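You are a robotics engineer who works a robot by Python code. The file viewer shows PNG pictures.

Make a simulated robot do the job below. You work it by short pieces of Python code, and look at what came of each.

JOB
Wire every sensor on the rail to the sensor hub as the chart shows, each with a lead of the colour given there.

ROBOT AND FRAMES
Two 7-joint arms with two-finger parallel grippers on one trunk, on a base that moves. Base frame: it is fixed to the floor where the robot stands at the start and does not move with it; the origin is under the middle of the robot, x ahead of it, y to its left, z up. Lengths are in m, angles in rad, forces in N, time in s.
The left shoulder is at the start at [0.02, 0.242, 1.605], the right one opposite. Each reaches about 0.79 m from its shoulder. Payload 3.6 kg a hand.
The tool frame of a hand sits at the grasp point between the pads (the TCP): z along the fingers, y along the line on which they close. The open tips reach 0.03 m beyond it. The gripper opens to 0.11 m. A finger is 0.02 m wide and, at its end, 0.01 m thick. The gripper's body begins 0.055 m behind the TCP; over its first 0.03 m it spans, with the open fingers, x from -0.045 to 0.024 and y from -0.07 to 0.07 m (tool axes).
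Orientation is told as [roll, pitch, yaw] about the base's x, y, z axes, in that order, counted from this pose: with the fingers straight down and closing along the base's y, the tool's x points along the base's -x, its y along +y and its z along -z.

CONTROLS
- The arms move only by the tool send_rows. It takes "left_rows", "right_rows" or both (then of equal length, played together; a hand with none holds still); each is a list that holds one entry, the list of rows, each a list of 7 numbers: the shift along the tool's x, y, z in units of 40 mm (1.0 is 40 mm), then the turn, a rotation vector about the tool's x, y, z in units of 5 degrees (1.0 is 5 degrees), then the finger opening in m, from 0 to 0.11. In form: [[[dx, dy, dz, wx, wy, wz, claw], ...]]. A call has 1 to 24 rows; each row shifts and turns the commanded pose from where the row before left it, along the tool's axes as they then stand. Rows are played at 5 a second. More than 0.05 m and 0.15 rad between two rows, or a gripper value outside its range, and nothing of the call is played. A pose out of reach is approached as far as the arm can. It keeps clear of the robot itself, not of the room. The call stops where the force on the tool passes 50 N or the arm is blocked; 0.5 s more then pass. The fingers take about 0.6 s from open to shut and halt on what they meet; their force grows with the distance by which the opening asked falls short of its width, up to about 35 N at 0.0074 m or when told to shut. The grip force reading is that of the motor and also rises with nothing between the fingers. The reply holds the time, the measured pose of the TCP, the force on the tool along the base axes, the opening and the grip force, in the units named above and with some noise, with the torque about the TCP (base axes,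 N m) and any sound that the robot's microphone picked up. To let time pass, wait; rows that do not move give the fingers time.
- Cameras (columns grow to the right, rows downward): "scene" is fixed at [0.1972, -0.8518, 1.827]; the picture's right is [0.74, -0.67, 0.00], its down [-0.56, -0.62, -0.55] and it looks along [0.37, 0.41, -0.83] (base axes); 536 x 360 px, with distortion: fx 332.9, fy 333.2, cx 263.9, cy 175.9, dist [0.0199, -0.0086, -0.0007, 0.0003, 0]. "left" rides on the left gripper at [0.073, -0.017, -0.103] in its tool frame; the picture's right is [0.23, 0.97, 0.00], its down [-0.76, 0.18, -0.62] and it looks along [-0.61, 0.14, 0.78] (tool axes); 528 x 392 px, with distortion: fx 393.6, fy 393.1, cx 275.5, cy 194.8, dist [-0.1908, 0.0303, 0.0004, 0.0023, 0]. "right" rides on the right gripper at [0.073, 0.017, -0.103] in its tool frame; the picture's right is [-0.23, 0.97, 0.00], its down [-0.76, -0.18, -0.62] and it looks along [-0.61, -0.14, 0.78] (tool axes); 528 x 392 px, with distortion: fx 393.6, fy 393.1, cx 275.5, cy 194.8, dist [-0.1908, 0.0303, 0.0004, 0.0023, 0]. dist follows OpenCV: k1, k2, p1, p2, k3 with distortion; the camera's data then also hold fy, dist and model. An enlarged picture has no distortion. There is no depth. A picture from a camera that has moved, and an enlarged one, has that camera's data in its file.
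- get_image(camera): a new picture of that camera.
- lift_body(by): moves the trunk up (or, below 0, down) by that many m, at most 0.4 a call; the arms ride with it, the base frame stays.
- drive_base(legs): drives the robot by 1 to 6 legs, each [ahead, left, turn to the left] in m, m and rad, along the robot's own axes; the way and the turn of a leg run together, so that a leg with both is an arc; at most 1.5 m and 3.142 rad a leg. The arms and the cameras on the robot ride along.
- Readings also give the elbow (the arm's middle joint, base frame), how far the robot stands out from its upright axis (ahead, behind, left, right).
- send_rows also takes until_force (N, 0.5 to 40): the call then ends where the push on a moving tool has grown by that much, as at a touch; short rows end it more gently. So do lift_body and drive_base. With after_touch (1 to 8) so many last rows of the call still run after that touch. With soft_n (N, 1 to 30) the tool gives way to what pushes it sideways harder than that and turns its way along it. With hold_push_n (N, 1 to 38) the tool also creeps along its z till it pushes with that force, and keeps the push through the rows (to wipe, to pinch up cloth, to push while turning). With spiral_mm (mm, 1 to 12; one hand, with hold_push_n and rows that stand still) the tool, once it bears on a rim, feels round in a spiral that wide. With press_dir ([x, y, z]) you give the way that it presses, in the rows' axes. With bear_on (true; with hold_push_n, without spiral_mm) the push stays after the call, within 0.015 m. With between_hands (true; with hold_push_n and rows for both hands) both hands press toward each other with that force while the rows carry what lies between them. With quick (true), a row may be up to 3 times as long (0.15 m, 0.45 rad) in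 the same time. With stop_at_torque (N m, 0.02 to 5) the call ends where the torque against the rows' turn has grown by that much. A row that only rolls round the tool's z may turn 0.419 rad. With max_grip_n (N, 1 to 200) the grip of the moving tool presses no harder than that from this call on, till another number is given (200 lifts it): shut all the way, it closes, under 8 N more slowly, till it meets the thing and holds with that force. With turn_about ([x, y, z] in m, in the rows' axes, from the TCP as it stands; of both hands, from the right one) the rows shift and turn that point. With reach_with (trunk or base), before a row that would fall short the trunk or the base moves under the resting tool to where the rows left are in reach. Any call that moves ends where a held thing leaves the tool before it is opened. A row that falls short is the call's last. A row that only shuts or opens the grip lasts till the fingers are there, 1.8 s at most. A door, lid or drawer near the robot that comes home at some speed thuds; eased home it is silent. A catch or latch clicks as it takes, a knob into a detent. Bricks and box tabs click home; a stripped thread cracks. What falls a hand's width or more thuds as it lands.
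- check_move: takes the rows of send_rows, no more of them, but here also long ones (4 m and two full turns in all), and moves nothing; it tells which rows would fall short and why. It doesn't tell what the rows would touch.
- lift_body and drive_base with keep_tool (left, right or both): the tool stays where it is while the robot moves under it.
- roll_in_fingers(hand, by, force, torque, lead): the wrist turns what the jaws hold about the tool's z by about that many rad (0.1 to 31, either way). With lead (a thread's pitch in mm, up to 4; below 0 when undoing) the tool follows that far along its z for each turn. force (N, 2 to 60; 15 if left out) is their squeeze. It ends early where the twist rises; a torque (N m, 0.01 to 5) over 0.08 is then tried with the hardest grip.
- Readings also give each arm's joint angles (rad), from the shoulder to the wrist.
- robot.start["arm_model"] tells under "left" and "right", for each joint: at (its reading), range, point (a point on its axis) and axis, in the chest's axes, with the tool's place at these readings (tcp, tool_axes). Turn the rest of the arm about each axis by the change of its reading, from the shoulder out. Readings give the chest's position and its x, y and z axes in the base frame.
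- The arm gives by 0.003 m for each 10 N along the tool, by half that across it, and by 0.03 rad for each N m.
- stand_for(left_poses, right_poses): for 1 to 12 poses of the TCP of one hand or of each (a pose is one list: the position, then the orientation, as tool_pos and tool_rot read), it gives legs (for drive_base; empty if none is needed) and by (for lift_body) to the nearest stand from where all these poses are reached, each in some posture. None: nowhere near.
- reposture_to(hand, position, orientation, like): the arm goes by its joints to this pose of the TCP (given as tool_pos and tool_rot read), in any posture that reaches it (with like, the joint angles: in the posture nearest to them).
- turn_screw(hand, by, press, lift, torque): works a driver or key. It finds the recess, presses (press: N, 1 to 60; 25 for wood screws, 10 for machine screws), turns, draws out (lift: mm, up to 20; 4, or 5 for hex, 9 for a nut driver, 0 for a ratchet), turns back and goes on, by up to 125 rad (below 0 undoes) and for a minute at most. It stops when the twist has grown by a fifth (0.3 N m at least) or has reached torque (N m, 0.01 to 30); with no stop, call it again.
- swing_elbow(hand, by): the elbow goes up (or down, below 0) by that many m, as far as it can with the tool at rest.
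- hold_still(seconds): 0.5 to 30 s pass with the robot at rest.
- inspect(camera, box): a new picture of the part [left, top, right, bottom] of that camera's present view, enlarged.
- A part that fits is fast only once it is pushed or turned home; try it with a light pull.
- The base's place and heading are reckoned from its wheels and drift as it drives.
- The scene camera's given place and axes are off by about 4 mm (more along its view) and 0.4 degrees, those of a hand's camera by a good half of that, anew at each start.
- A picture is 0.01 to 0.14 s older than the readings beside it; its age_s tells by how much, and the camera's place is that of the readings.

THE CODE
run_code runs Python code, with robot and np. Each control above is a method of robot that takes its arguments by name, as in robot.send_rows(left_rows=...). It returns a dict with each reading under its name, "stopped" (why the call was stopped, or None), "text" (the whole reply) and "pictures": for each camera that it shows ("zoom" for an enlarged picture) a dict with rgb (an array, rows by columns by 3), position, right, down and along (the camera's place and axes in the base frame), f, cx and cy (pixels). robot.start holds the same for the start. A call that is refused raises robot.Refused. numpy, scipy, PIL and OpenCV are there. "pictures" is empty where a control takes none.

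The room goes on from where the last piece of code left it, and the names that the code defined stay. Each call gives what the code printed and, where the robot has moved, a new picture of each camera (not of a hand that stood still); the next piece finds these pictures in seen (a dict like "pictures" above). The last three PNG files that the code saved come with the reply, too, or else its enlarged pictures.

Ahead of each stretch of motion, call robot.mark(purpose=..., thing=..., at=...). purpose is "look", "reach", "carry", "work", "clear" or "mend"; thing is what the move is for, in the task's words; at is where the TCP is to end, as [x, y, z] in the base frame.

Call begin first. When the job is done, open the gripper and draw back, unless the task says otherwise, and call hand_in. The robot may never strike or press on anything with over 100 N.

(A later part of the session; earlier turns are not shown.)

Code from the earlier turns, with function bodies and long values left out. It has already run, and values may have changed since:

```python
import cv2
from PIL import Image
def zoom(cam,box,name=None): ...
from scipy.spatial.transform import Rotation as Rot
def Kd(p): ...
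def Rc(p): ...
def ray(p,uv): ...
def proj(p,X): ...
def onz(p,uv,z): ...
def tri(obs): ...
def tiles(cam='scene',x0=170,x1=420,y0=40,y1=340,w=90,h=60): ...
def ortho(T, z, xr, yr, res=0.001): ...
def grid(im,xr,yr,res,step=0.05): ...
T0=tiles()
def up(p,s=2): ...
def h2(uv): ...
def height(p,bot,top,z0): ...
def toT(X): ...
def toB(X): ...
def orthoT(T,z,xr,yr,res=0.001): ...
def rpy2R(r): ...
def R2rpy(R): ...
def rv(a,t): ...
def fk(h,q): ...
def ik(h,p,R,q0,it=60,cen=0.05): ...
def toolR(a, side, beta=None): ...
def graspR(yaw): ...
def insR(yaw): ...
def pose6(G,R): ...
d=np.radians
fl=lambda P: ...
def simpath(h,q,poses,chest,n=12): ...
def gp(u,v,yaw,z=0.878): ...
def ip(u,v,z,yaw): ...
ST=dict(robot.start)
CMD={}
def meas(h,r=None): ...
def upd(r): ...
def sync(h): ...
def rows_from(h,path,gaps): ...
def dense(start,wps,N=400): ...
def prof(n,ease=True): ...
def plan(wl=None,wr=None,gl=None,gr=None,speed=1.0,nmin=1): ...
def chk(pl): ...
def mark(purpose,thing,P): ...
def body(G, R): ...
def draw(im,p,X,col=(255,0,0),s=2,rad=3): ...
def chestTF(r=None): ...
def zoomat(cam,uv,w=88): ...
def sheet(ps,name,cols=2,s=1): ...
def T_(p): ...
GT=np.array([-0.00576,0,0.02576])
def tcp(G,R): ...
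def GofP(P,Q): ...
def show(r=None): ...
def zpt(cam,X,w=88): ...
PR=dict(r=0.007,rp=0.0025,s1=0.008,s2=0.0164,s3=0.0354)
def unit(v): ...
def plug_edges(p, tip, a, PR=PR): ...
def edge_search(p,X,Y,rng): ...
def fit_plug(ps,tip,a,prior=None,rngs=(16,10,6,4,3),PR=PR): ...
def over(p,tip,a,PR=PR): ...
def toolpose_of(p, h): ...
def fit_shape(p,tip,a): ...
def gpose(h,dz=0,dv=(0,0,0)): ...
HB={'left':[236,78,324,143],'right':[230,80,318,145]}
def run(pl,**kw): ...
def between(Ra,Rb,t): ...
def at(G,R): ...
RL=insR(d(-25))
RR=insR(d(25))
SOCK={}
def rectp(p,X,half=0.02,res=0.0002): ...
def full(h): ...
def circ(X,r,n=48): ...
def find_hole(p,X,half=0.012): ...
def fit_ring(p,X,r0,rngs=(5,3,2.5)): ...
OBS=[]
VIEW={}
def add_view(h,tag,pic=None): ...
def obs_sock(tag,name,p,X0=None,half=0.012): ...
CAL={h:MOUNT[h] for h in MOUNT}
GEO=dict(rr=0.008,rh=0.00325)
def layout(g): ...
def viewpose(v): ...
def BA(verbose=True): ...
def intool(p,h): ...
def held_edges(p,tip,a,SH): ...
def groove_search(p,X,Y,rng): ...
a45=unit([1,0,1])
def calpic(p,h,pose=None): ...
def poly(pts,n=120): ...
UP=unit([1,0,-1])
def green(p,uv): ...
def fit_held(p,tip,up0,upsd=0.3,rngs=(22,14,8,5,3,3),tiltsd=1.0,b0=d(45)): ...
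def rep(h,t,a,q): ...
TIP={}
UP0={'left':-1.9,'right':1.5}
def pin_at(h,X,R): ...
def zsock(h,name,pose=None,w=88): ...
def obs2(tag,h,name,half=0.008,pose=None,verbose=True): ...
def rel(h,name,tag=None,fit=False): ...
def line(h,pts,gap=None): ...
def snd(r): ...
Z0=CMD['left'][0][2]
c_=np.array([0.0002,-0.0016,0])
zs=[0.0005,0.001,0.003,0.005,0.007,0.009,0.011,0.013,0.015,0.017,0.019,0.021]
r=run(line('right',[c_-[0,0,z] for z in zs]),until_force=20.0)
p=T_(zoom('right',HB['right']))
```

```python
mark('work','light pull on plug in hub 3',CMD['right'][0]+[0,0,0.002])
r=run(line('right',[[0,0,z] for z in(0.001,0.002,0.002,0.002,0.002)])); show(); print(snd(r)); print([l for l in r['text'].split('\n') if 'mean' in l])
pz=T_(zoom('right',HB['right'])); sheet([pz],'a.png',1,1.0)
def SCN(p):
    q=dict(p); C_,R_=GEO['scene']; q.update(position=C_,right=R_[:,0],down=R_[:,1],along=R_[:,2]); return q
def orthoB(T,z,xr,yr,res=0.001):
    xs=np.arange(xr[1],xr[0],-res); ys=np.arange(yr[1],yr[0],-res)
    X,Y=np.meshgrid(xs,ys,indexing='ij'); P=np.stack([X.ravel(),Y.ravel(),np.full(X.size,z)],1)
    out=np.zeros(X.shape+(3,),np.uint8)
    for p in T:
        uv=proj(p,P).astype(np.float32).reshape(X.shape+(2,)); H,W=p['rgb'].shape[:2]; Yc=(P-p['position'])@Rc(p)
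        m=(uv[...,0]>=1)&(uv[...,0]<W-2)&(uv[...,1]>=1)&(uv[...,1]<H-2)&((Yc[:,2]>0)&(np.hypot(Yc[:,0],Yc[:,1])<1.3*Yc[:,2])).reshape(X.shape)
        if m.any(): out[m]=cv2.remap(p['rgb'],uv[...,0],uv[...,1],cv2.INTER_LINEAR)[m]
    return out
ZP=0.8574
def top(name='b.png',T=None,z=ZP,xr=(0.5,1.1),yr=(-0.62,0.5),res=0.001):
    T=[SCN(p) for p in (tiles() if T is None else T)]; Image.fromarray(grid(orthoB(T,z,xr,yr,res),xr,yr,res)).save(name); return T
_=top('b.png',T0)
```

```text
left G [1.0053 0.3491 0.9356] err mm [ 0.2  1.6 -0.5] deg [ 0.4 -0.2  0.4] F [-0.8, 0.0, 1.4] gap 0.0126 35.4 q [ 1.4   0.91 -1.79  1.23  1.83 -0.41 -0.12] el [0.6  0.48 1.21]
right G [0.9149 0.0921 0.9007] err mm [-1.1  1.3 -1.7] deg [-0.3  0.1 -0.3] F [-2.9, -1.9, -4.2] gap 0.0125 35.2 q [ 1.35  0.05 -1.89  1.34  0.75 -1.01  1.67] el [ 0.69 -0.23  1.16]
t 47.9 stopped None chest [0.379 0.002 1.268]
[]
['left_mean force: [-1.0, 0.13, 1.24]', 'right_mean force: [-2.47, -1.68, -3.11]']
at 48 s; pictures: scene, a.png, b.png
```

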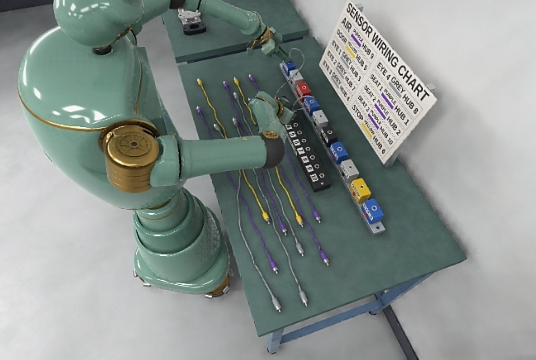

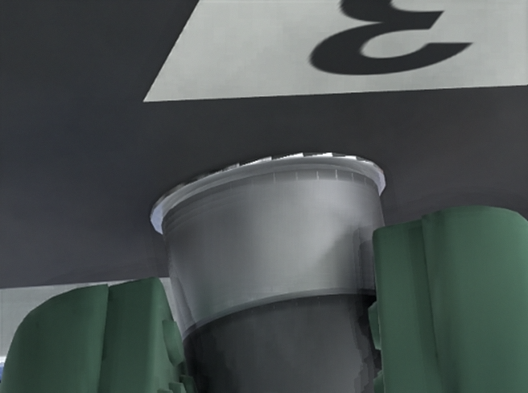

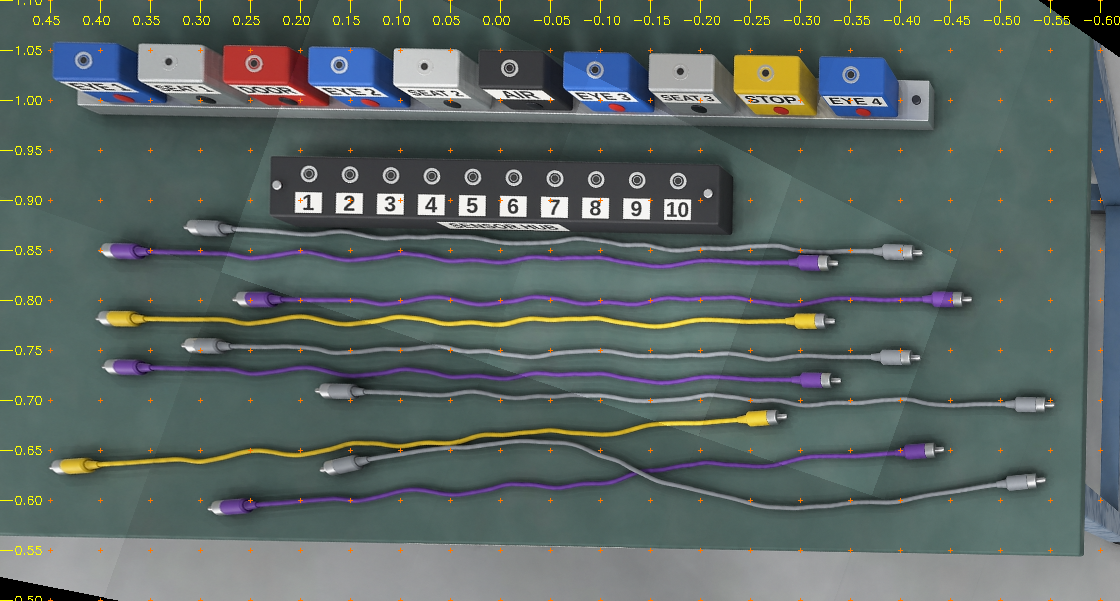

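```python
LEAD={2:((0.850,0.402,88),(0.837,-0.338,-91)),3:((0.801,0.267,90),(0.801,-0.471,-89)),4:((0.782,0.404,89),(0.779,-0.334,-90)),5:((0.755,0.319,89),(0.743,-0.420,-90)),6:((0.733,0.398,89),(0.720,-0.341,-91)),7:((0.710,0.185,88),(0.696,-0.554,-90)),8:((0.634,0.450,94),(0.685,-0.287,-86)),9:((0.593,0.292,93),(0.651,-0.443,-87)),10:((0.632,0.179,99),(0.620,-0.545,-84))}
ALONG=0.0285; OPEN=0.026
def hoverpose(t,z=0.888): 
    a=np.array([np.cos(d(t[2])),np.sin(d(t[2]))]); g=np.array(t[:2])-a*ALONG; return gp(g[0],g[1],t[2],z)
def pad(pl,front=0,back=0,gfront=None):
    out={}
    for h,(path,gaps) in pl.items(): out[h]=([CMD[h]]*front+list(path)+[path[-1]]*back,[gaps[0] if gfront is None else gfront]*front+list(gaps)+[gaps[-1]]*back)
    return out
def leave_wps(h,tgt,zmid=0.985,back=0.055,umid=None):
    P,Q=CMD[h]; w1=(P-Q[:,2]*back,Q); G1=GofP(*w1); G2=GofP(*tgt); Gm=0.35*G1+0.65*G2; Gm[2]=max(zmid,G1[2])
    if umid is not None: Gm[0]=umid
    G3=G2+[0,0,0.035]
    return [(P-Q[:,2]*back*0.45,Q),w1,at(Gm,between(Q,tgt[1],0.6)),at(G3,between(Q,tgt[1],0.97)),tgt]
tl,tr=hoverpose(LEAD[2][0]),hoverpose(LEAD[2][1])
pl=pad(plan(leave_wps('left',tl),leave_wps('right',tr,umid=0.82),OPEN,OPEN,speed=0.75),front=2,back=2); chk(pl)
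```

```text
n 26 every row is in reach
at 48 s; pictures: scene
```

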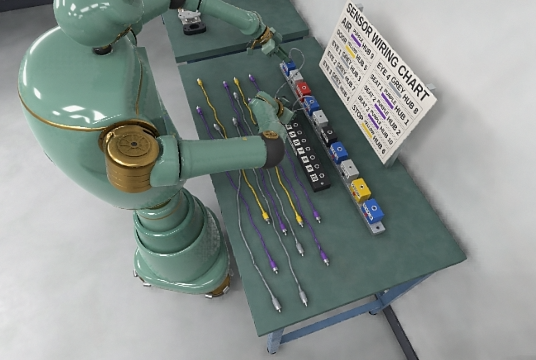

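```python
def release(hands=('left','right'),back=0.055,thing='plugs',op=OPEN):
    w={h:[(CMD[h][0]-CMD[h][1][:,2]*back,CMD[h][1])] if h in hands else None for h in('left','right')}
    mark('clear',thing,w[hands[0]][0][0])
    r=run(pad(plan(w['left'],w['right'],op,op,nmin=4),front=2)); show(); print(snd(r)); return r
r=release(thing='plugs in EYE 1 and hub 3')
Image.fromarray(up(zoom('scene',[230,20,360,170]))).save('b.png')
```

```text
left G [0.9709 0.3649 0.9729] err mm [ 1.1  1.1 -2.1] deg [ 0.4 -0.2  0.4] F [-0.5, 0.0, -0.3] gap 0.0263 0.2 q [ 1.51  1.08 -1.83  1.46  1.69 -0.46  0.06] el [0.57 0.51 1.23]
right G [0.8815 0.0755 0.9408] err mm [ 0.8  1.1 -0.5] deg [-0.3  0.1 -0.3] F [-0.3, -0.4, -0.4] gap 0.0255 0.2 q [ 1.4   0.16 -1.84  1.61  0.81 -1.21  1.77] el [ 0.7  -0.26  1.18]
t 50.2 stopped None chest [0.381 0.003 1.267]
[]
at 50 s; pictures: scene, right, left, b.png
```

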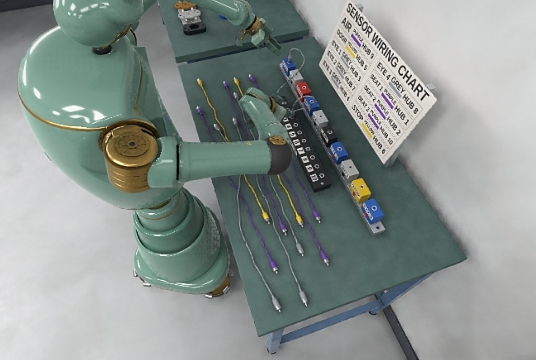

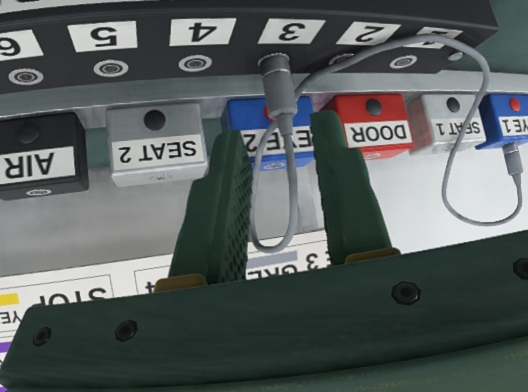

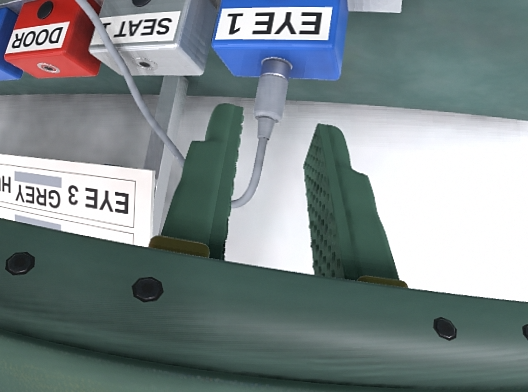

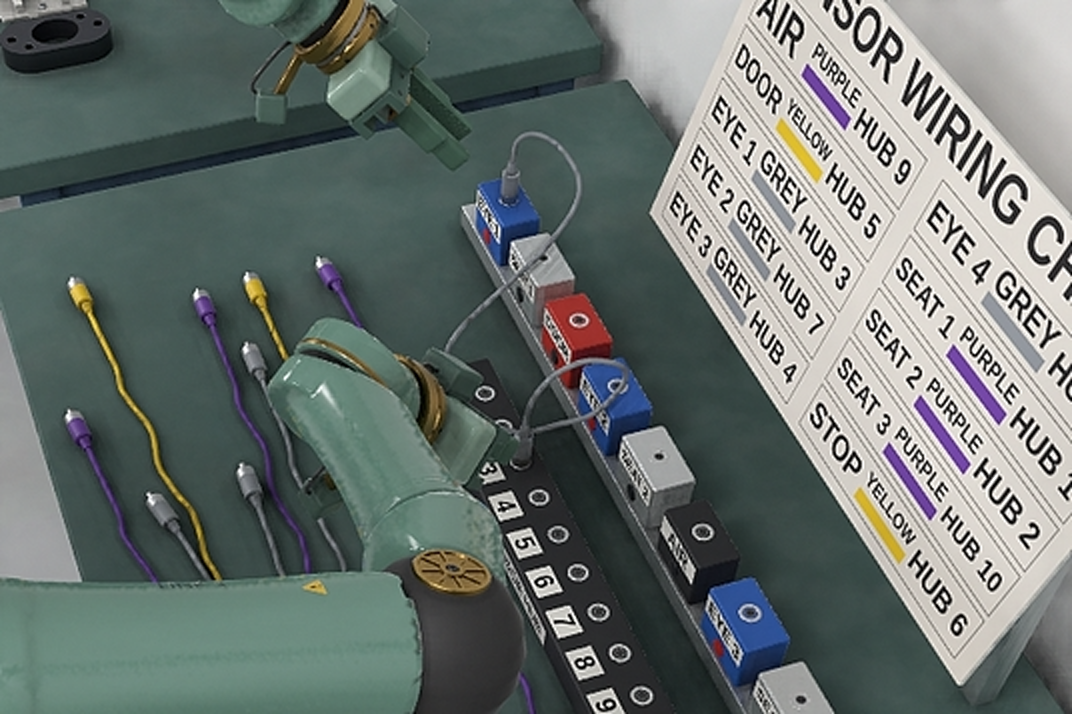

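```python
D0={h:calpic(full(h),h) for h in('left','right')}
zs_=SCN(zoom('scene',[262,40,322,120]))
Image.fromarray(up(zs_)).save('a.png')
zr=calpic(T_(zoom('right',[230,10,528,260])),'right'); Image.fromarray(up(zr)).save('b.png')
zl=calpic(T_(zoom('left',[20,0,330,230])),'left'); Image.fromarray(up(zl)).save('c.png')
```

```text
at 50 s; pictures: a.png, b.png, c.png
```

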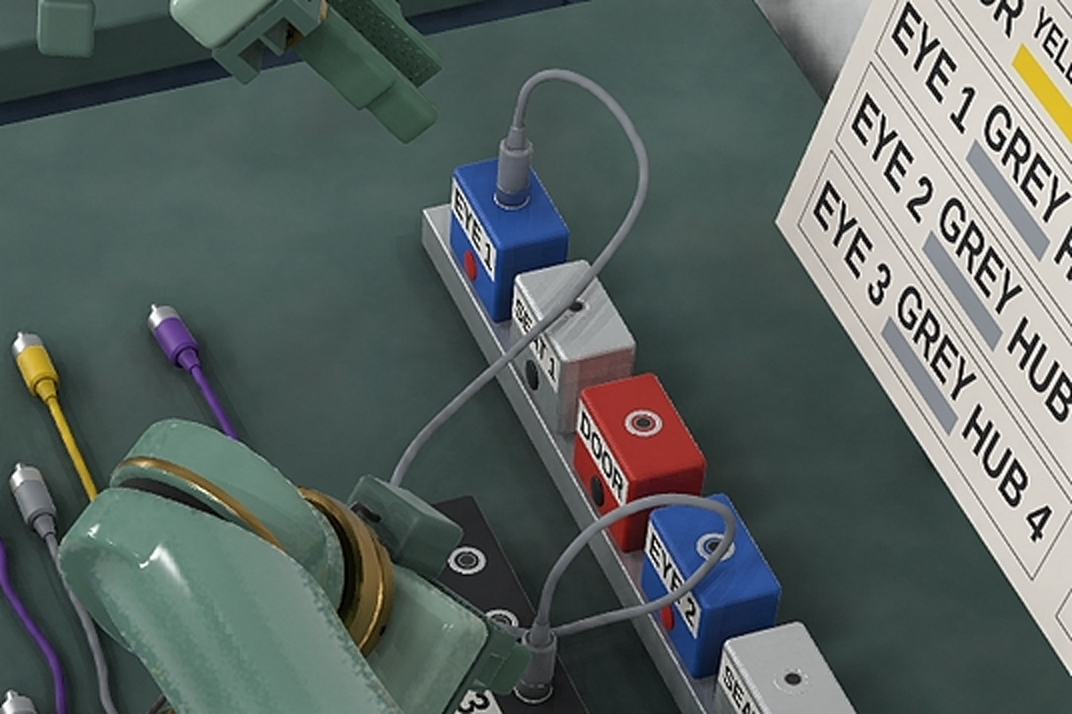

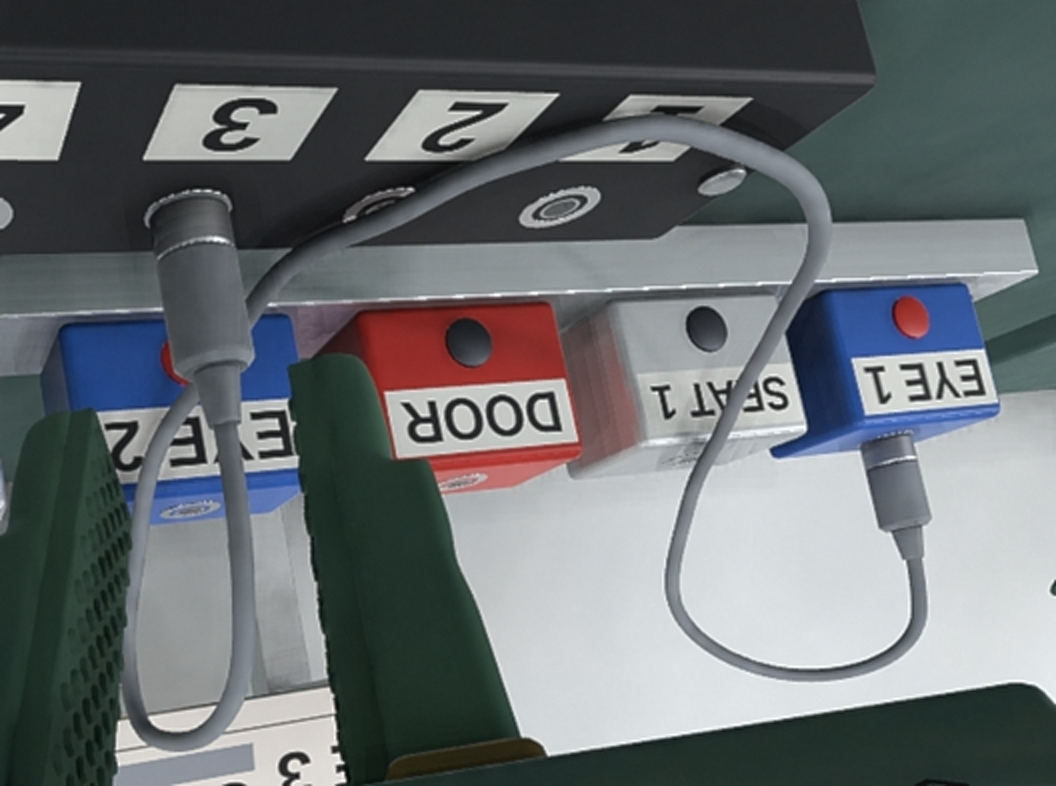

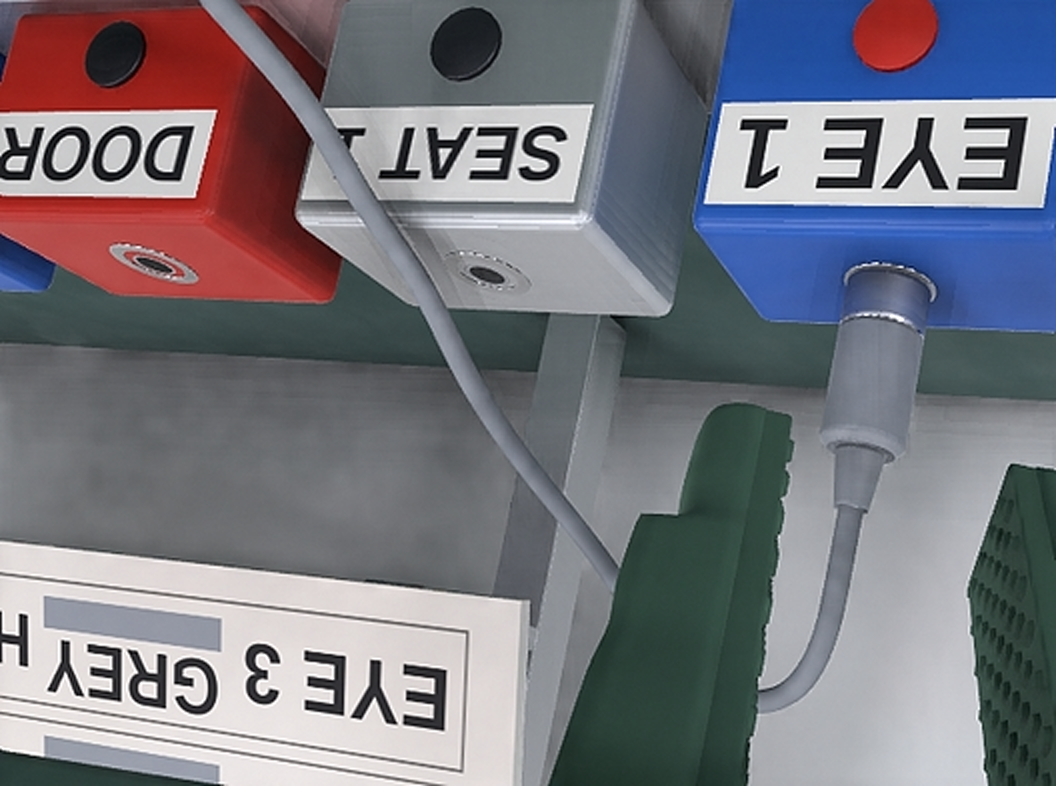

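```python
cs=poly([(517,130),(525,88),(555,72),(605,92),(640,150),(635,210),(595,270),(540,330),(470,390),(420,440),(395,488)],22)/2
cr=poly([(912,555),(918,610),(890,660),(810,677),(730,660),(678,610),(680,530),(720,430),(775,335),(820,250),(805,185),(740,145),(650,126),(550,148),(450,185),(350,232),(280,272),(250,310)],300)/2
def match(cs,cr,p1,p2):
    for u in cs:
        c_=[tri([(p1,u),(p2,w)]) for w in cr]; e=np.array([c[1][0] for c in c_])+1e-7*np.arange(len(cr))
        idx=[i for i in range(1,len(e)-1) if e[i]<=e[i-1] and e[i]<e[i+1] and e[i]<0.001]
        print([np.round(c_[i][0],3).tolist() for i in idx])
match(cs,cr,zs_,zr)
print()
cs=poly([(541,620),(555,570),(600,520),(660,498),(715,505),(731,530),(710,570),(660,603),(600,622),(560,632)],14)/2
cr=poly([(230,430),(242,560),(238,690),(205,735),(170,745),(135,715),(130,640),(140,500),(165,420),(195,390),(250,310),(280,272),(350,232)],300)/2
match(cs,cr,zs_,zr)
print([onz(zr,np.array(u)/2,0.8835).round(3) for u in[(740,145),(650,126),(550,148),(450,185),(350,232)]])
```

```text
[[1.006, 0.343, 0.958], [0.991, 0.31, 0.985]]
[[1.007, 0.341, 0.976]]
[[1.022, 0.358, 0.971], [1.017, 0.349, 0.978]]
[[1.024, 0.333, 0.99]]
[[1.033, 0.32, 0.989]]
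[[1.039, 0.31, 0.986]]
[[1.043, 0.298, 0.979]]
[[1.04, 0.286, 0.973], [1.133, 0.462, 0.822], [1.168, 0.528, 0.765]]
[[1.036, 0.277, 0.965], [1.097, 0.392, 0.864], [1.168, 0.526, 0.747]]
[[1.038, 0.282, 0.946], [1.065, 0.333, 0.899], [1.158, 0.51, 0.742]]
[[1.027, 0.275, 0.94], [1.044, 0.306, 0.911], [1.135, 0.481, 0.754]]
[[1.011, 0.261, 0.942], [1.021, 0.278, 0.926], [1.027, 0.29, 0.915], [1.109, 0.451, 0.768]]
[[0.997, 0.249, 0.942], [1.005, 0.264, 0.928], [1.01, 0.274, 0.92], [1.085, 0.423, 0.782]]
[[0.98, 0.233, 0.948], [0.989, 0.25, 0.931], [0.996, 0.264, 0.919], [1.061, 0.397, 0.795]]
[[0.963, 0.217, 0.955], [0.984, 0.259, 0.914], [1.038, 0.371, 0.809]]
[[0.944, 0.198, 0.964], [0.973, 0.258, 0.907], [1.014, 0.345, 0.824]]
[[0.928, 0.186, 0.969], [0.961, 0.257, 0.901], [0.989, 0.317, 0.842]]
[[0.914, 0.176, 0.971], [0.949, 0.252, 0.897], [0.966, 0.29, 0.86]]
[[0.9, 0.165, 0.973], [0.934, 0.244, 0.896], [0.943, 0.263, 0.877]]
[[0.887, 0.155, 0.974], [0.921, 0.234, 0.896]]
[[0.876, 0.145, 0.974], [0.904, 0.211, 0.907], [0.909, 0.222, 0.895]]
[[0.866, 0.134, 0.971], [0.887, 0.182, 0.922], [0.899, 0.212, 0.892]]

[[0.904, 0.066, 0.948], [0.935, 0.128, 0.878]]
[[0.918, 0.09, 0.941], [0.905, 0.064, 0.97]]
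[[0.923, 0.088, 0.959], [0.916, 0.074, 0.974]]
[[0.935, 0.09, 0.968], [0.935, 0.089, 0.969]]
[[0.951, 0.096, 0.967], [0.951, 0.095, 0.968]]
[[0.972, 0.104, 0.958], [0.963, 0.089, 0.975]]
[[0.998, 0.117, 0.937], [0.978, 0.083, 0.974]]
[[1.019, 0.127, 0.91], [0.992, 0.083, 0.959]]
[[0.996, 0.088, 0.933], [1.058, 0.191, 0.818]]
[[0.988, 0.091, 0.919], [1.024, 0.15, 0.849], [1.028, 0.158, 0.841]]
[[0.973, 0.09, 0.912], [0.983, 0.107, 0.893]]
[[0.956, 0.087, 0.914], [0.962, 0.098, 0.902]]
[[0.936, 0.08, 0.922], [0.937, 0.081, 0.921], [0.941, 0.089, 0.911], [0.943, 0.093, 0.907]]
[[0.917, 0.074, 0.929], [0.923, 0.085, 0.916], [0.924, 0.088, 0.912], [0.925, 0.09, 0.911], [0.926, 0.091, 0.909], [0.928, 0.094, 0.906]]
[array([0.892, 0.19 , 0.884]), array([0.885, 0.165, 0.884]), array([0.892, 0.149, 0.884]), array([0.904, 0.136, 0.884]), array([0.921, 0.124, 0.884])]
at 50 s; pictures: none, as the robot has not moved
```

```python
def trim(h,k=0.5):
    P,Q=CMD[h]; P1,Q1=meas(h); P2,Q2=toolpose_of(full(h),h)
    Pm=(P1+P2)/2; Qm=Rot.from_matrix([Q1,Q2]).mean().as_matrix()
    CMD[h]=(P+k*(Pm-P),between(Q,Qm,k))
def go_wps(h,tgt,zmid=0.985,umid=None):
    P,Q=CMD[h]; G1=GofP(P,Q); G2=GofP(*tgt); Gm=0.4*G1+0.6*G2; Gm[2]=max(zmid,G1[2])
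    if umid is not None: Gm[0]=umid
    return [at(Gm,between(Q,tgt[1],0.6)),at(G2+[0,0,0.035],between(Q,tgt[1],0.97)),tgt]
for h in CMD: trim(h)
wl=go_wps('left',tl); wr=go_wps('right',tr,umid=0.82)
wr=[at(GofP(*CMD['right'])+[-0.035,-0.04,0.025],between(CMD['right'][1],tr[1],0.15))]+wr
pl=pad(plan(wl,wr,OPEN,OPEN,speed=0.8),back=2); chk(pl)
mark('reach','first purple lead',tl[0])
r=run(pl); show(); print(snd(r))
```

```text
n 21 every row is in reach
left G [0.8484 0.3718 0.8886] err mm [-0.6 -1.8  0.5] deg [ 0.2  0.  -0.1] F [-0.5, -0.2, 1.0] gap 0.0263 0.1 q [ 1.56  0.54 -2.19  1.41  1.72 -1.89  0.07] el [0.68 0.38 1.22]
right G [ 0.8365 -0.3092  0.8863] err mm [-0.9  0.3 -1.7] deg [0.  0.2 0.2] F [1.4, 0.4, 0.1] gap 0.0255 0.0 q [ 1.57  0.39 -2.2   1.39  1.87 -1.96  0.22] el [ 0.69 -0.34  1.22]
t 54.5 stopped None chest [0.38  0.003 1.267]
[]
at 55 s; pictures: scene, right, left
```

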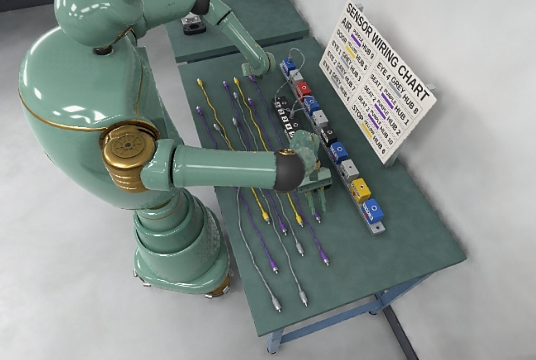

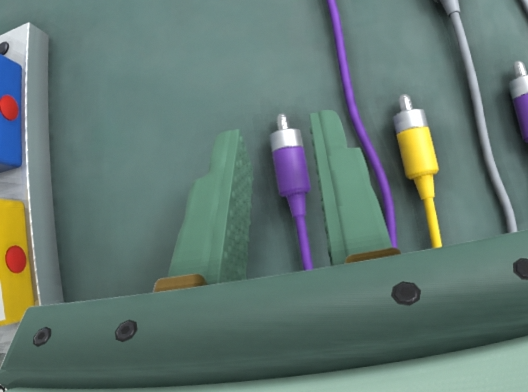

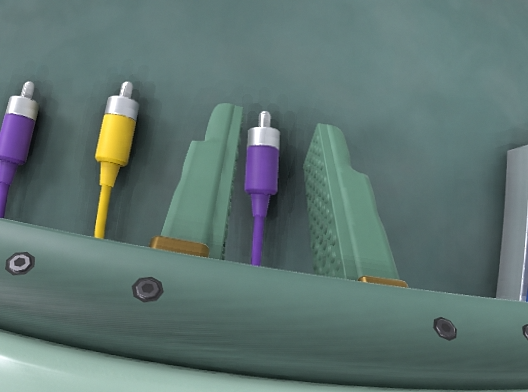

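```python
PR.update(r=0.00737,rp=0.00268,s1=0.0093,s2=0.01755,s3=0.0375)
def inbench(p,h):   # picture placed by the commanded pose
    return calpic(p,h,CMD[h])
def see_plug(h,guess,w=140,zfix=None):
    a0=np.array([np.cos(d(guess[2])),np.sin(d(guess[2])),0]); t0=np.array([guess[0],guess[1],ZP])
    f=inbench(full(h),h); p=inbench(T_(zoomat(h,proj(f,t0-a0*0.02)[0],w)),h); best=None
    n_=np.cross([0,0,1],a0)
    for o in((0,0),(0.003,0),(-0.003,0),(0,0.003),(0,-0.003)):
        t,a,q=fit_plug([p],t0+a0*o[0]+n_*o[1],a0,prior=lambda t,a:[a[2]*300,(t[2]-ZP)*500],rngs=(24,14,8,5,3),PR=PR)
        if best is None or q[0]>best[2][0]: best=(t,a,q)
        if q[0]>0.85: break
    t,a,q=best; print(h,'tip',t.round(4),'yaw',np.degrees(np.arctan2(a[1],a[0])).round(1),q)
    return t,a,over(p,t,a,PR)
for h in CMD: trim(h)
PL={};ims=[]
for i,h in enumerate(('left','right')):
    t,a,im=see_plug(h,LEAD[2][i]); PL[h]=(t,a); ims.append(im)
sheet(ims,'a.png')
```

```text
left tip [0.8471 0.3994 0.8584] yaw 94.9 [0.98]
right tip [ 0.8371 -0.3372  0.8579] yaw -91.2 [0.87]
at 55 s; pictures: a.png
```

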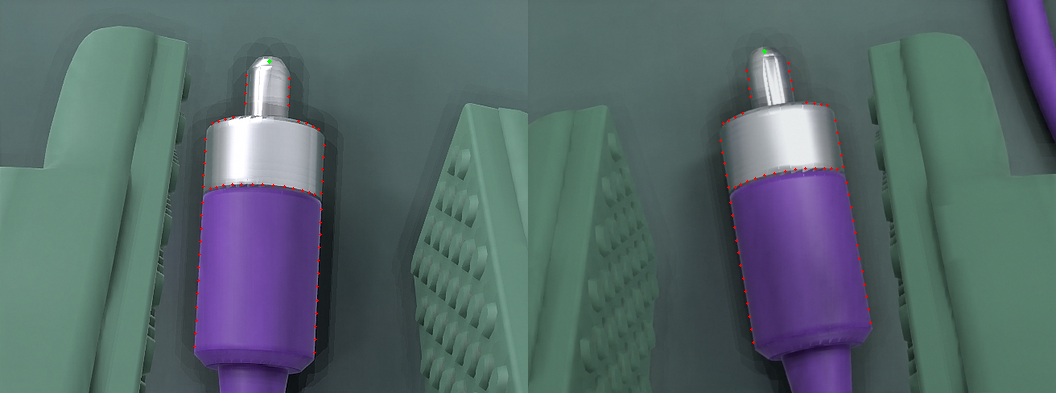

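```python
def grasp_pose(h,up):
    t,a=PL[h]; yaw=np.degrees(np.arctan2(a[1],a[0])); g=t-unit([a[0],a[1],0])*ALONG
    return gp(g[0],g[1],yaw,t[2]-up)
def descend(thing,ups={'left':0.0012,'right':0.0016},hands=('left','right')):
    W={h:None for h in CMD}
    for h in hands:
        P,Q=grasp_pose(h,ups[h]); W[h]=[(P+[0,0,0.012],Q),(P,Q)]
    mark('reach',thing,W[hands[0]][-1][0])
    r=run(pad(plan(W['left'],W['right'],nmin=7),back=1),until_force=5.0); show(); return r
def between_fingers(hands=('left','right')):
    ims=[]
    for h in hands:
        p=intool(T_(zoom(h,{'left':[195,75,365,201],'right':[195,75,365,201]}[h])),h); t0=GT+a45*ALONG+UP*0.001
        t,a,q=fit_plug([p],t0,a45,prior=lambda t,a:[(a@UP)*300],rngs=(24,14,8,5,3),PR=PR)
        UP0[h]=(t-GT)@UP*1000; rep(h,t,a,q); ims.append(over(p,t,a,PR)); TIP[h]=t
    sheet(ims,'a.png')
r=descend('first purple lead'); between_fingers()
```

```text
left G [0.8505 0.3716 0.8554] err mm [ 1.1  0.6 -1.8] deg [0.1 0.  0.2] F [0.1, 0.4, 1.4] gap 0.0263 0.0 q [ 1.47  0.46 -2.17  1.21  1.77 -1.86  0.07] el [0.68 0.36 1.19]
right G [ 0.8373 -0.3096  0.8561] err mm [-0.5 -1.  -0.2] deg [ 0.2 -0.   0.1] F [0.9, 0.8, -0.5] gap 0.0255 0.0 q [ 1.49  0.36 -2.2   1.3   1.82 -1.91  0.18] el [ 0.69 -0.33  1.2 ]
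t 56.7 stopped None chest [0.38  0.003 1.267]
left tip [15.29 -0.98 43.19] beta 44.95 0.17 q [0.97] along 27.21 up 2.56
right tip [14.45  0.54 44.86] beta 44.95 -0.16 q [0.89] along 27.8 up 0.78
at 57 s; pictures: scene, right, left, a.png
```

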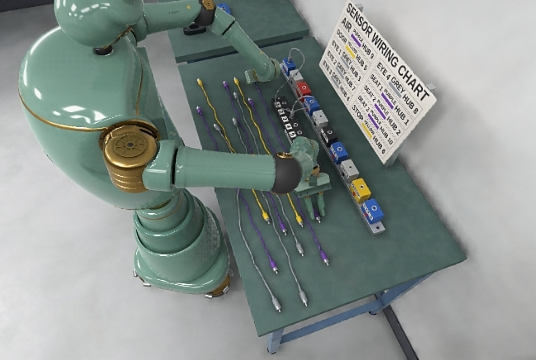

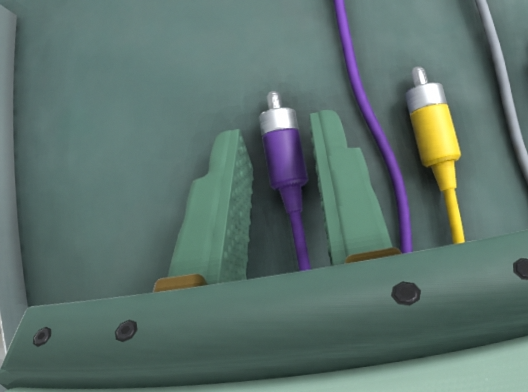

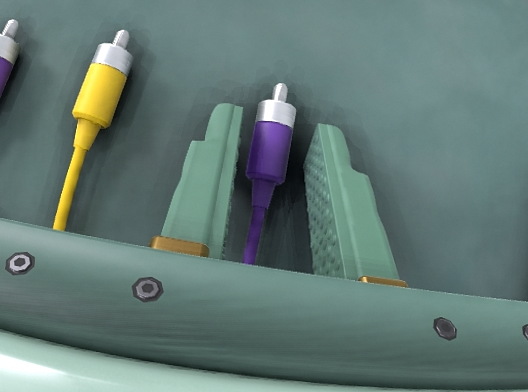

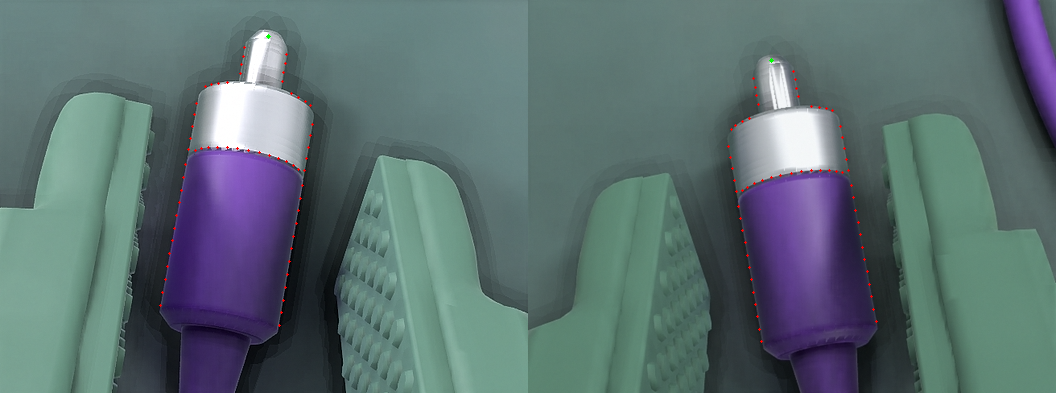

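```python
HB={'left':[236,72,324,137],'right':[230,78,318,143]}
def close(hands=('left','right')):
    pl={h:([CMD[h]]*3,[0.0]*3) for h in hands}; r=run(pl); print([(ST[h+'_finger_gap'],ST[h+'_grasp_force']) for h in hands]); return r
def held(hands=('left','right'),name='a.png',upsd=0.4):
    ims=[]
    for h in hands:
        p=intool(T_(zoom(h,HB[h])),h); t0=TIP[h].copy(); t0[1]=0
        t,a,q,im=fit_held(p,t0,UP0[h],upsd=upsd); rep(h,t,a,q); TIP[h]=t; ims.append(im)
    sheet(ims,name)
close(); held()
QL0,QR0=CMD['left'][1],CMD['right'][1]; gl,gr=GofP(*CMD['left']),GofP(*CMD['right'])
wl=[at(gl+[-0.005,-0.01,0.05],QL0),at((0.83,0.19,1.05),between(QL0,RL,0.55)),at((0.88,0.03,1.11),between(QL0,RL,0.92)),at((1.0,-0.03,1.09),RL)]
wr=[at(gr+[-0.005,0.005,0.05],QR0),at((0.82,-0.27,1.05),between(QR0,RR,0.55)),at((0.87,-0.21,1.11),between(QR0,RR,0.92)),at((0.985,-0.19,1.09),RR)]
pl=plan(wl,wr,speed=0.7); r=chk(pl)
if 'every row' in r['text'] and min(ST['left_finger_gap'],ST['right_finger_gap'])>0.011:
    mark('carry','purple lead for AIR and hub 9',ip(1.0,-0.052,0.955,-25)[0]); r=run(pl); show(); print(snd(r))
    Image.fromarray(up(zoom('scene',[230,40,440,240]))).save('b.png')
```

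```text
[(0.0128, 34.9), (0.0125, 35.7)]
left tip [14.9  -0.16 42.76] beta 45.13 -0.15 q 0.89 along 26.63 up 2.59
right tip [14.7  -0.41 44.4 ] beta 45.83 -0.29 q 0.79 along 27.65 up 1.29
n 25 every row is in reach
left G [ 1.0019 -0.0277  1.0875] err mm [ 1.9  2.3 -2.4] deg [ 0.2 -0.1  0. ] F [0.3, 0.9, 0.5] gap 0.0127 34.4 q [ 1.67  0.22 -1.68  1.36  1.28 -1.07  1.23] el [0.71 0.29 1.27]
right G [ 0.9845 -0.1919  1.0903] err mm [-0.5 -1.8  0.4] deg [-0.1  0.2 -0.1] F [-0.5, 0.7, -0.6] gap 0.0125 34.9 q [ 1.69  0.83 -1.7   1.68  1.4  -0.9   0.84] el [ 0.63 -0.45  1.27]
t 63.9 stopped None chest [0.379 0.002 1.267]
[]
at 64 s; pictures: scene, right, left, a.png, b.png
```

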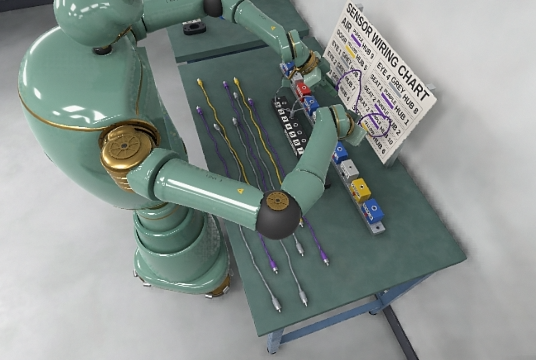

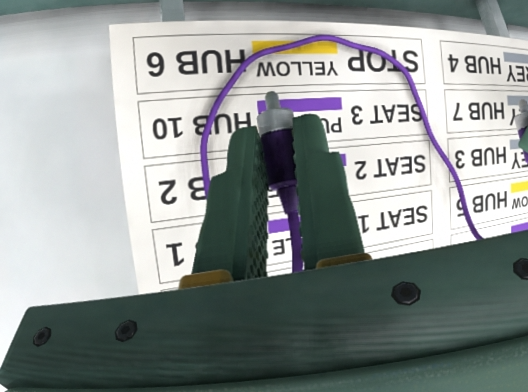

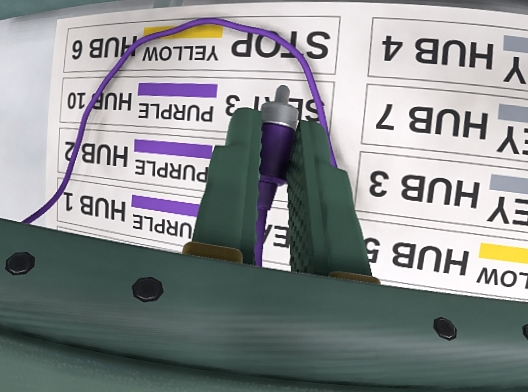

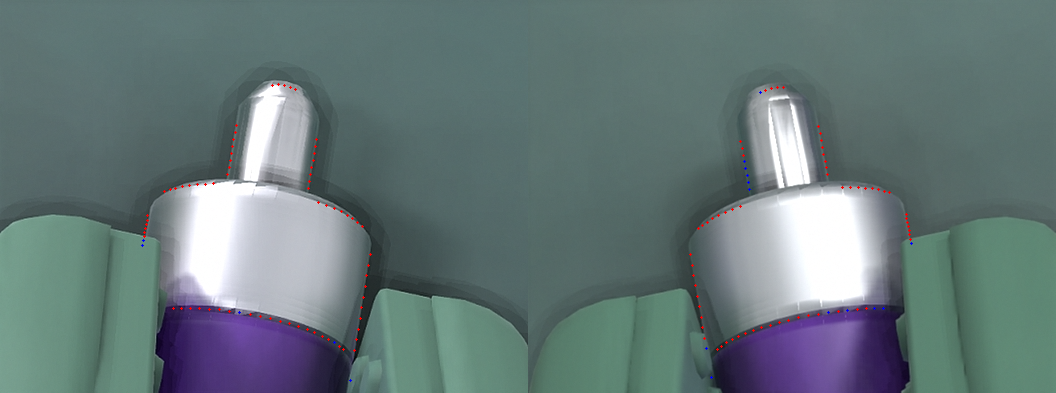

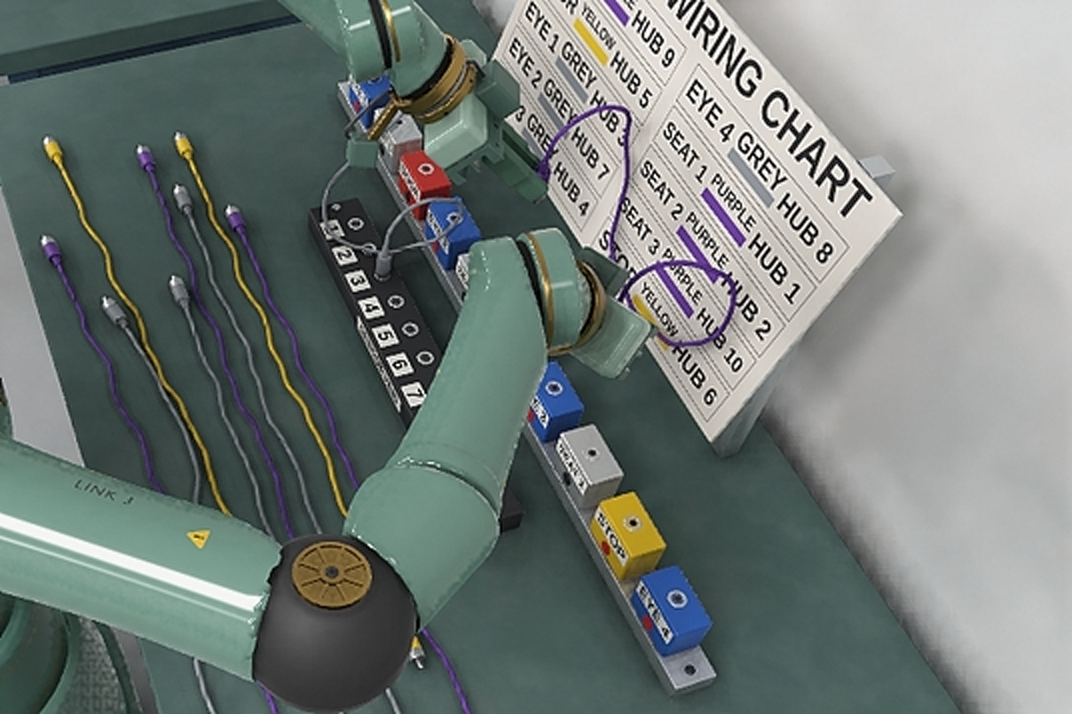

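```python
def hover_pose(h,name,R,dz=0.007,off=(0,0,0)): return pin_at(h,SOCK[name]+[0,0,dz]+np.array(off,float),R)
EO={}
def aim(pairs,name='a.png',refit=True):
    ims=[]
    for h,n in pairs:
        if refit:
            p=intool(T_(zoom(h,HB[h])),h); t,a,q,im=fit_held(p,TIP[h],UP0[h],upsd=0.3,rngs=(8,5,3,3)); rep(h,t,a,q)
        tag='V%d%s'%(len(VIEW),h); o,im2=obs2(tag,h,n,verbose=False,half=0.006); Rm,tm=CAL[h]
        S=tm+Rm@o['w']*(GEO['rh'] if o['grey'] else GEO['rr'])/o['ang']; Q=CMD[h][1]; e=Q@(S-TIP[h])
        P1,Q1=meas(h); P2,Q2=toolpose_of(full(h),h); e2=SOCK[n]-((P1+P2)/2+Q@TIP[h])
        print(h,n,'socket - pin mm',np.round(e*1000,2),'q',round(o['q'],2),round(o['v'],2),'| by readings',np.round(e2*1000,1),'| by cmd',np.round((SOCK[n]-CMD[h][0]-Q@TIP[h])*1000,1)); EO[h]=e
        if o['q']>0.75 and o['v']>0.7: add_view(h,tag); OBS.append(o)
        pz=intool(T_(zoom(h,[HB[h][0]-16,HB[h][1]-38,HB[h][2]+16,HB[h][3]-14])),h); im=pz['rgb'].copy()
        dn=Q.T@np.array([0,0,-1.]); draw(im,pz,[TIP[h]],(0,255,0),1,2); draw(im,pz,[TIP[h]+dn*(-e[2])],(255,255,0),1,2)
        t=np.linspace(0,2*np.pi,20); draw(im,pz,S+(GEO['rr']*np.stack([np.cos(t),np.sin(t),0*t],1))@Q,(255,0,0),1,1); ims.append(im)
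    sheet(ims,name)
for h in CMD: trim(h,0.3)
wl=[at((1.003,-0.048,1.01),RL),hover_pose('left','AIR',RL)]
wr=[at((0.975,-0.175,1.0),RR),hover_pose('right','H9',RR,0.03,(0.008,0,0)),hover_pose('right','H9',RR)]
pl=pad(plan(wl,wr,speed=0.5),back=3); r=chk(pl)
mark('carry','purple lead for AIR and hub 9',wl[-1][0]); r=run(pl); show(); print(snd(r))
aim([('left','AIR'),('right','H9')])
Image.fromarray(up(zoom('scene',[230,40,440,240]))).save('b.png')
```

```text
n 14 every row is in reach
left G [ 1.002  -0.0547  0.9499] err mm [-0.7 -1.7 -0.8] deg [ 0.3 -0.1  0. ] F [-0.2, 1.4, 0.0] gap 0.0127 35.4 q [ 1.41  0.08 -1.76  1.1   0.97 -0.85  1.25] el [0.7  0.24 1.18]
right G [ 0.9098 -0.1511  0.9145] err mm [-1.7 -1.6 -1.3] deg [ 0.  -0.3 -0.2] F [-0.4, -0.4, -0.3] gap 0.0125 34.8 q [ 1.25  0.79 -1.7   1.79  0.66 -0.81  1.3 ] el [ 0.62 -0.44  1.17]
t 67.2 stopped None chest [0.38  0.002 1.267]
[]
left tip [15.07  0.06 42.23] beta 45.97 -0.23 q 0.43 along 26.38 up 3.09
left AIR socket - pin mm [-0.58  1.64 -5.97] q 0.86 0.88 | by readings [ 0.8  1.3 -6.1] | by cmd [ 0.  0. -7.]
right tip [14.62 -0.33 44.58] beta 45.58 -0.17 q 0.52 along 27.71 up 1.1
right H9 socket - pin mm [ 1.36  2.27 -7.31] q 0.85 0.91 | by readings [ 1.   2.1 -6.6] | by cmd [ 0.  0. -7.]
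at 67 s; pictures: scene, right, left, a.png, b.png
```

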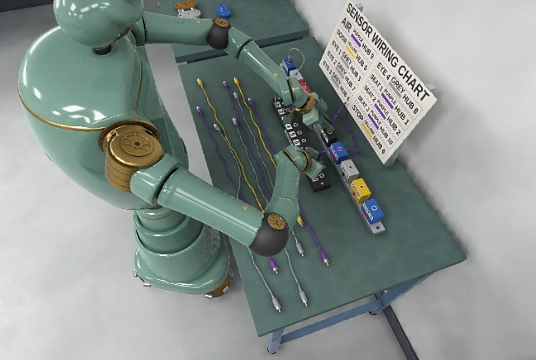

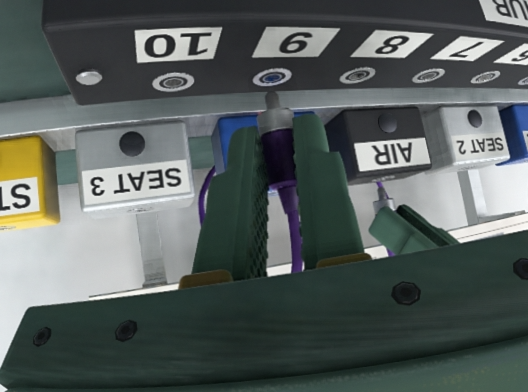

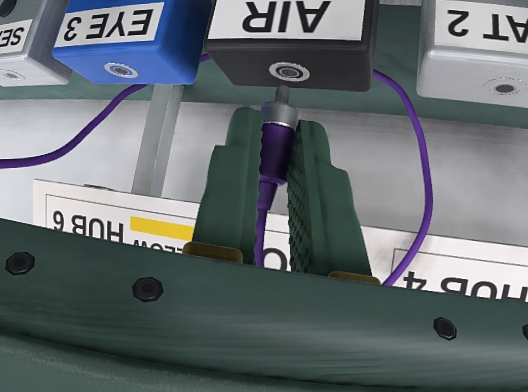

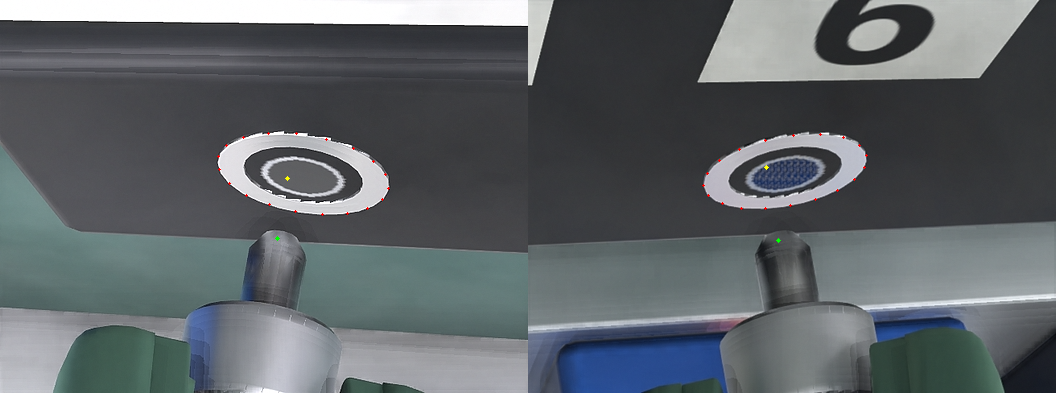

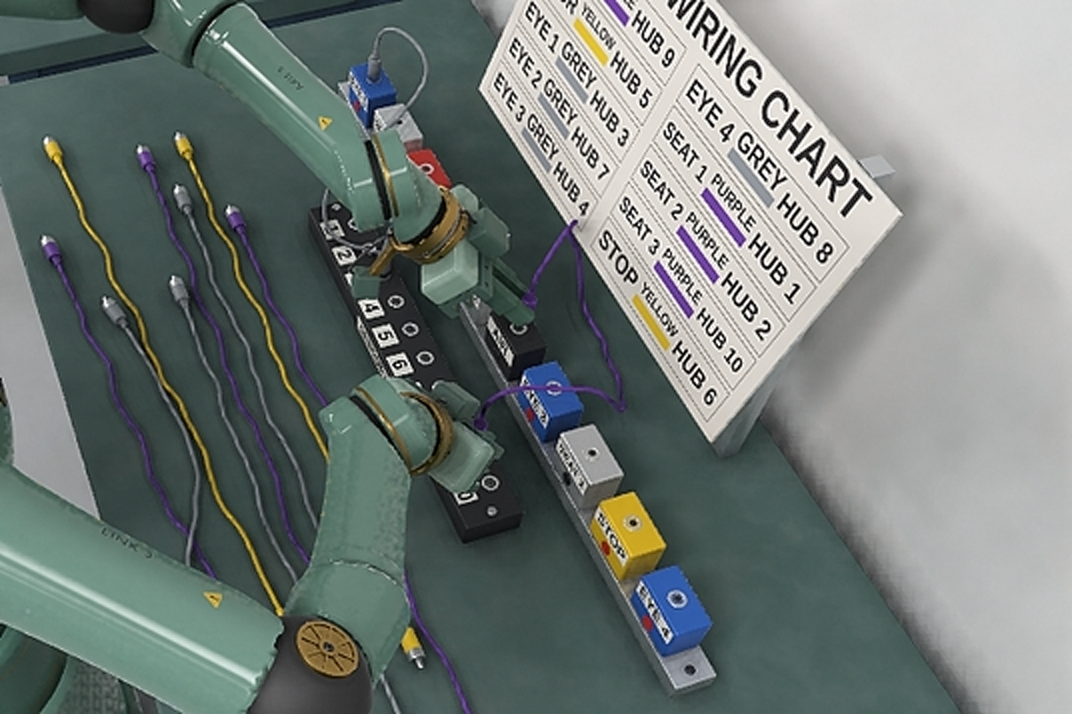

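```python
r=upd(robot.hold_still(seconds=1.0)); show()
aim([('left','AIR'),('right','H9')],refit=False)
```

```text
left G [ 1.0021 -0.0545  0.9499] err mm [-0.6 -1.5 -0.8] deg [ 0.3 -0.1  0. ] F [0.5, -0.2, -0.1] gap 0.0127 35.2 q [ 1.41  0.08 -1.76  1.1   0.97 -0.85  1.25] el [0.7  0.24 1.18]
right G [ 0.9098 -0.1511  0.9145] err mm [-1.7 -1.6 -1.3] deg [ 0.  -0.3 -0.1] F [-0.6, 0.0, 0.5] gap 0.0125 34.2 q [ 1.25  0.79 -1.7   1.79  0.66 -0.81  1.3 ] el [ 0.62 -0.44  1.17]
t 68.2 stopped None chest [0.38  0.002 1.267]
left AIR socket - pin mm [-0.46  1.49 -6.12] q 0.86 0.88 | by readings [ 0.7  1.2 -6.1] | by cmd [ 0.  0. -7.]
right H9 socket - pin mm [ 1.37  2.24 -7.33] q 0.85 0.91 | by readings [ 1.   2.1 -6.6] | by cmd [ 0.  0. -7.]
at 68 s; pictures: scene, a.png
```

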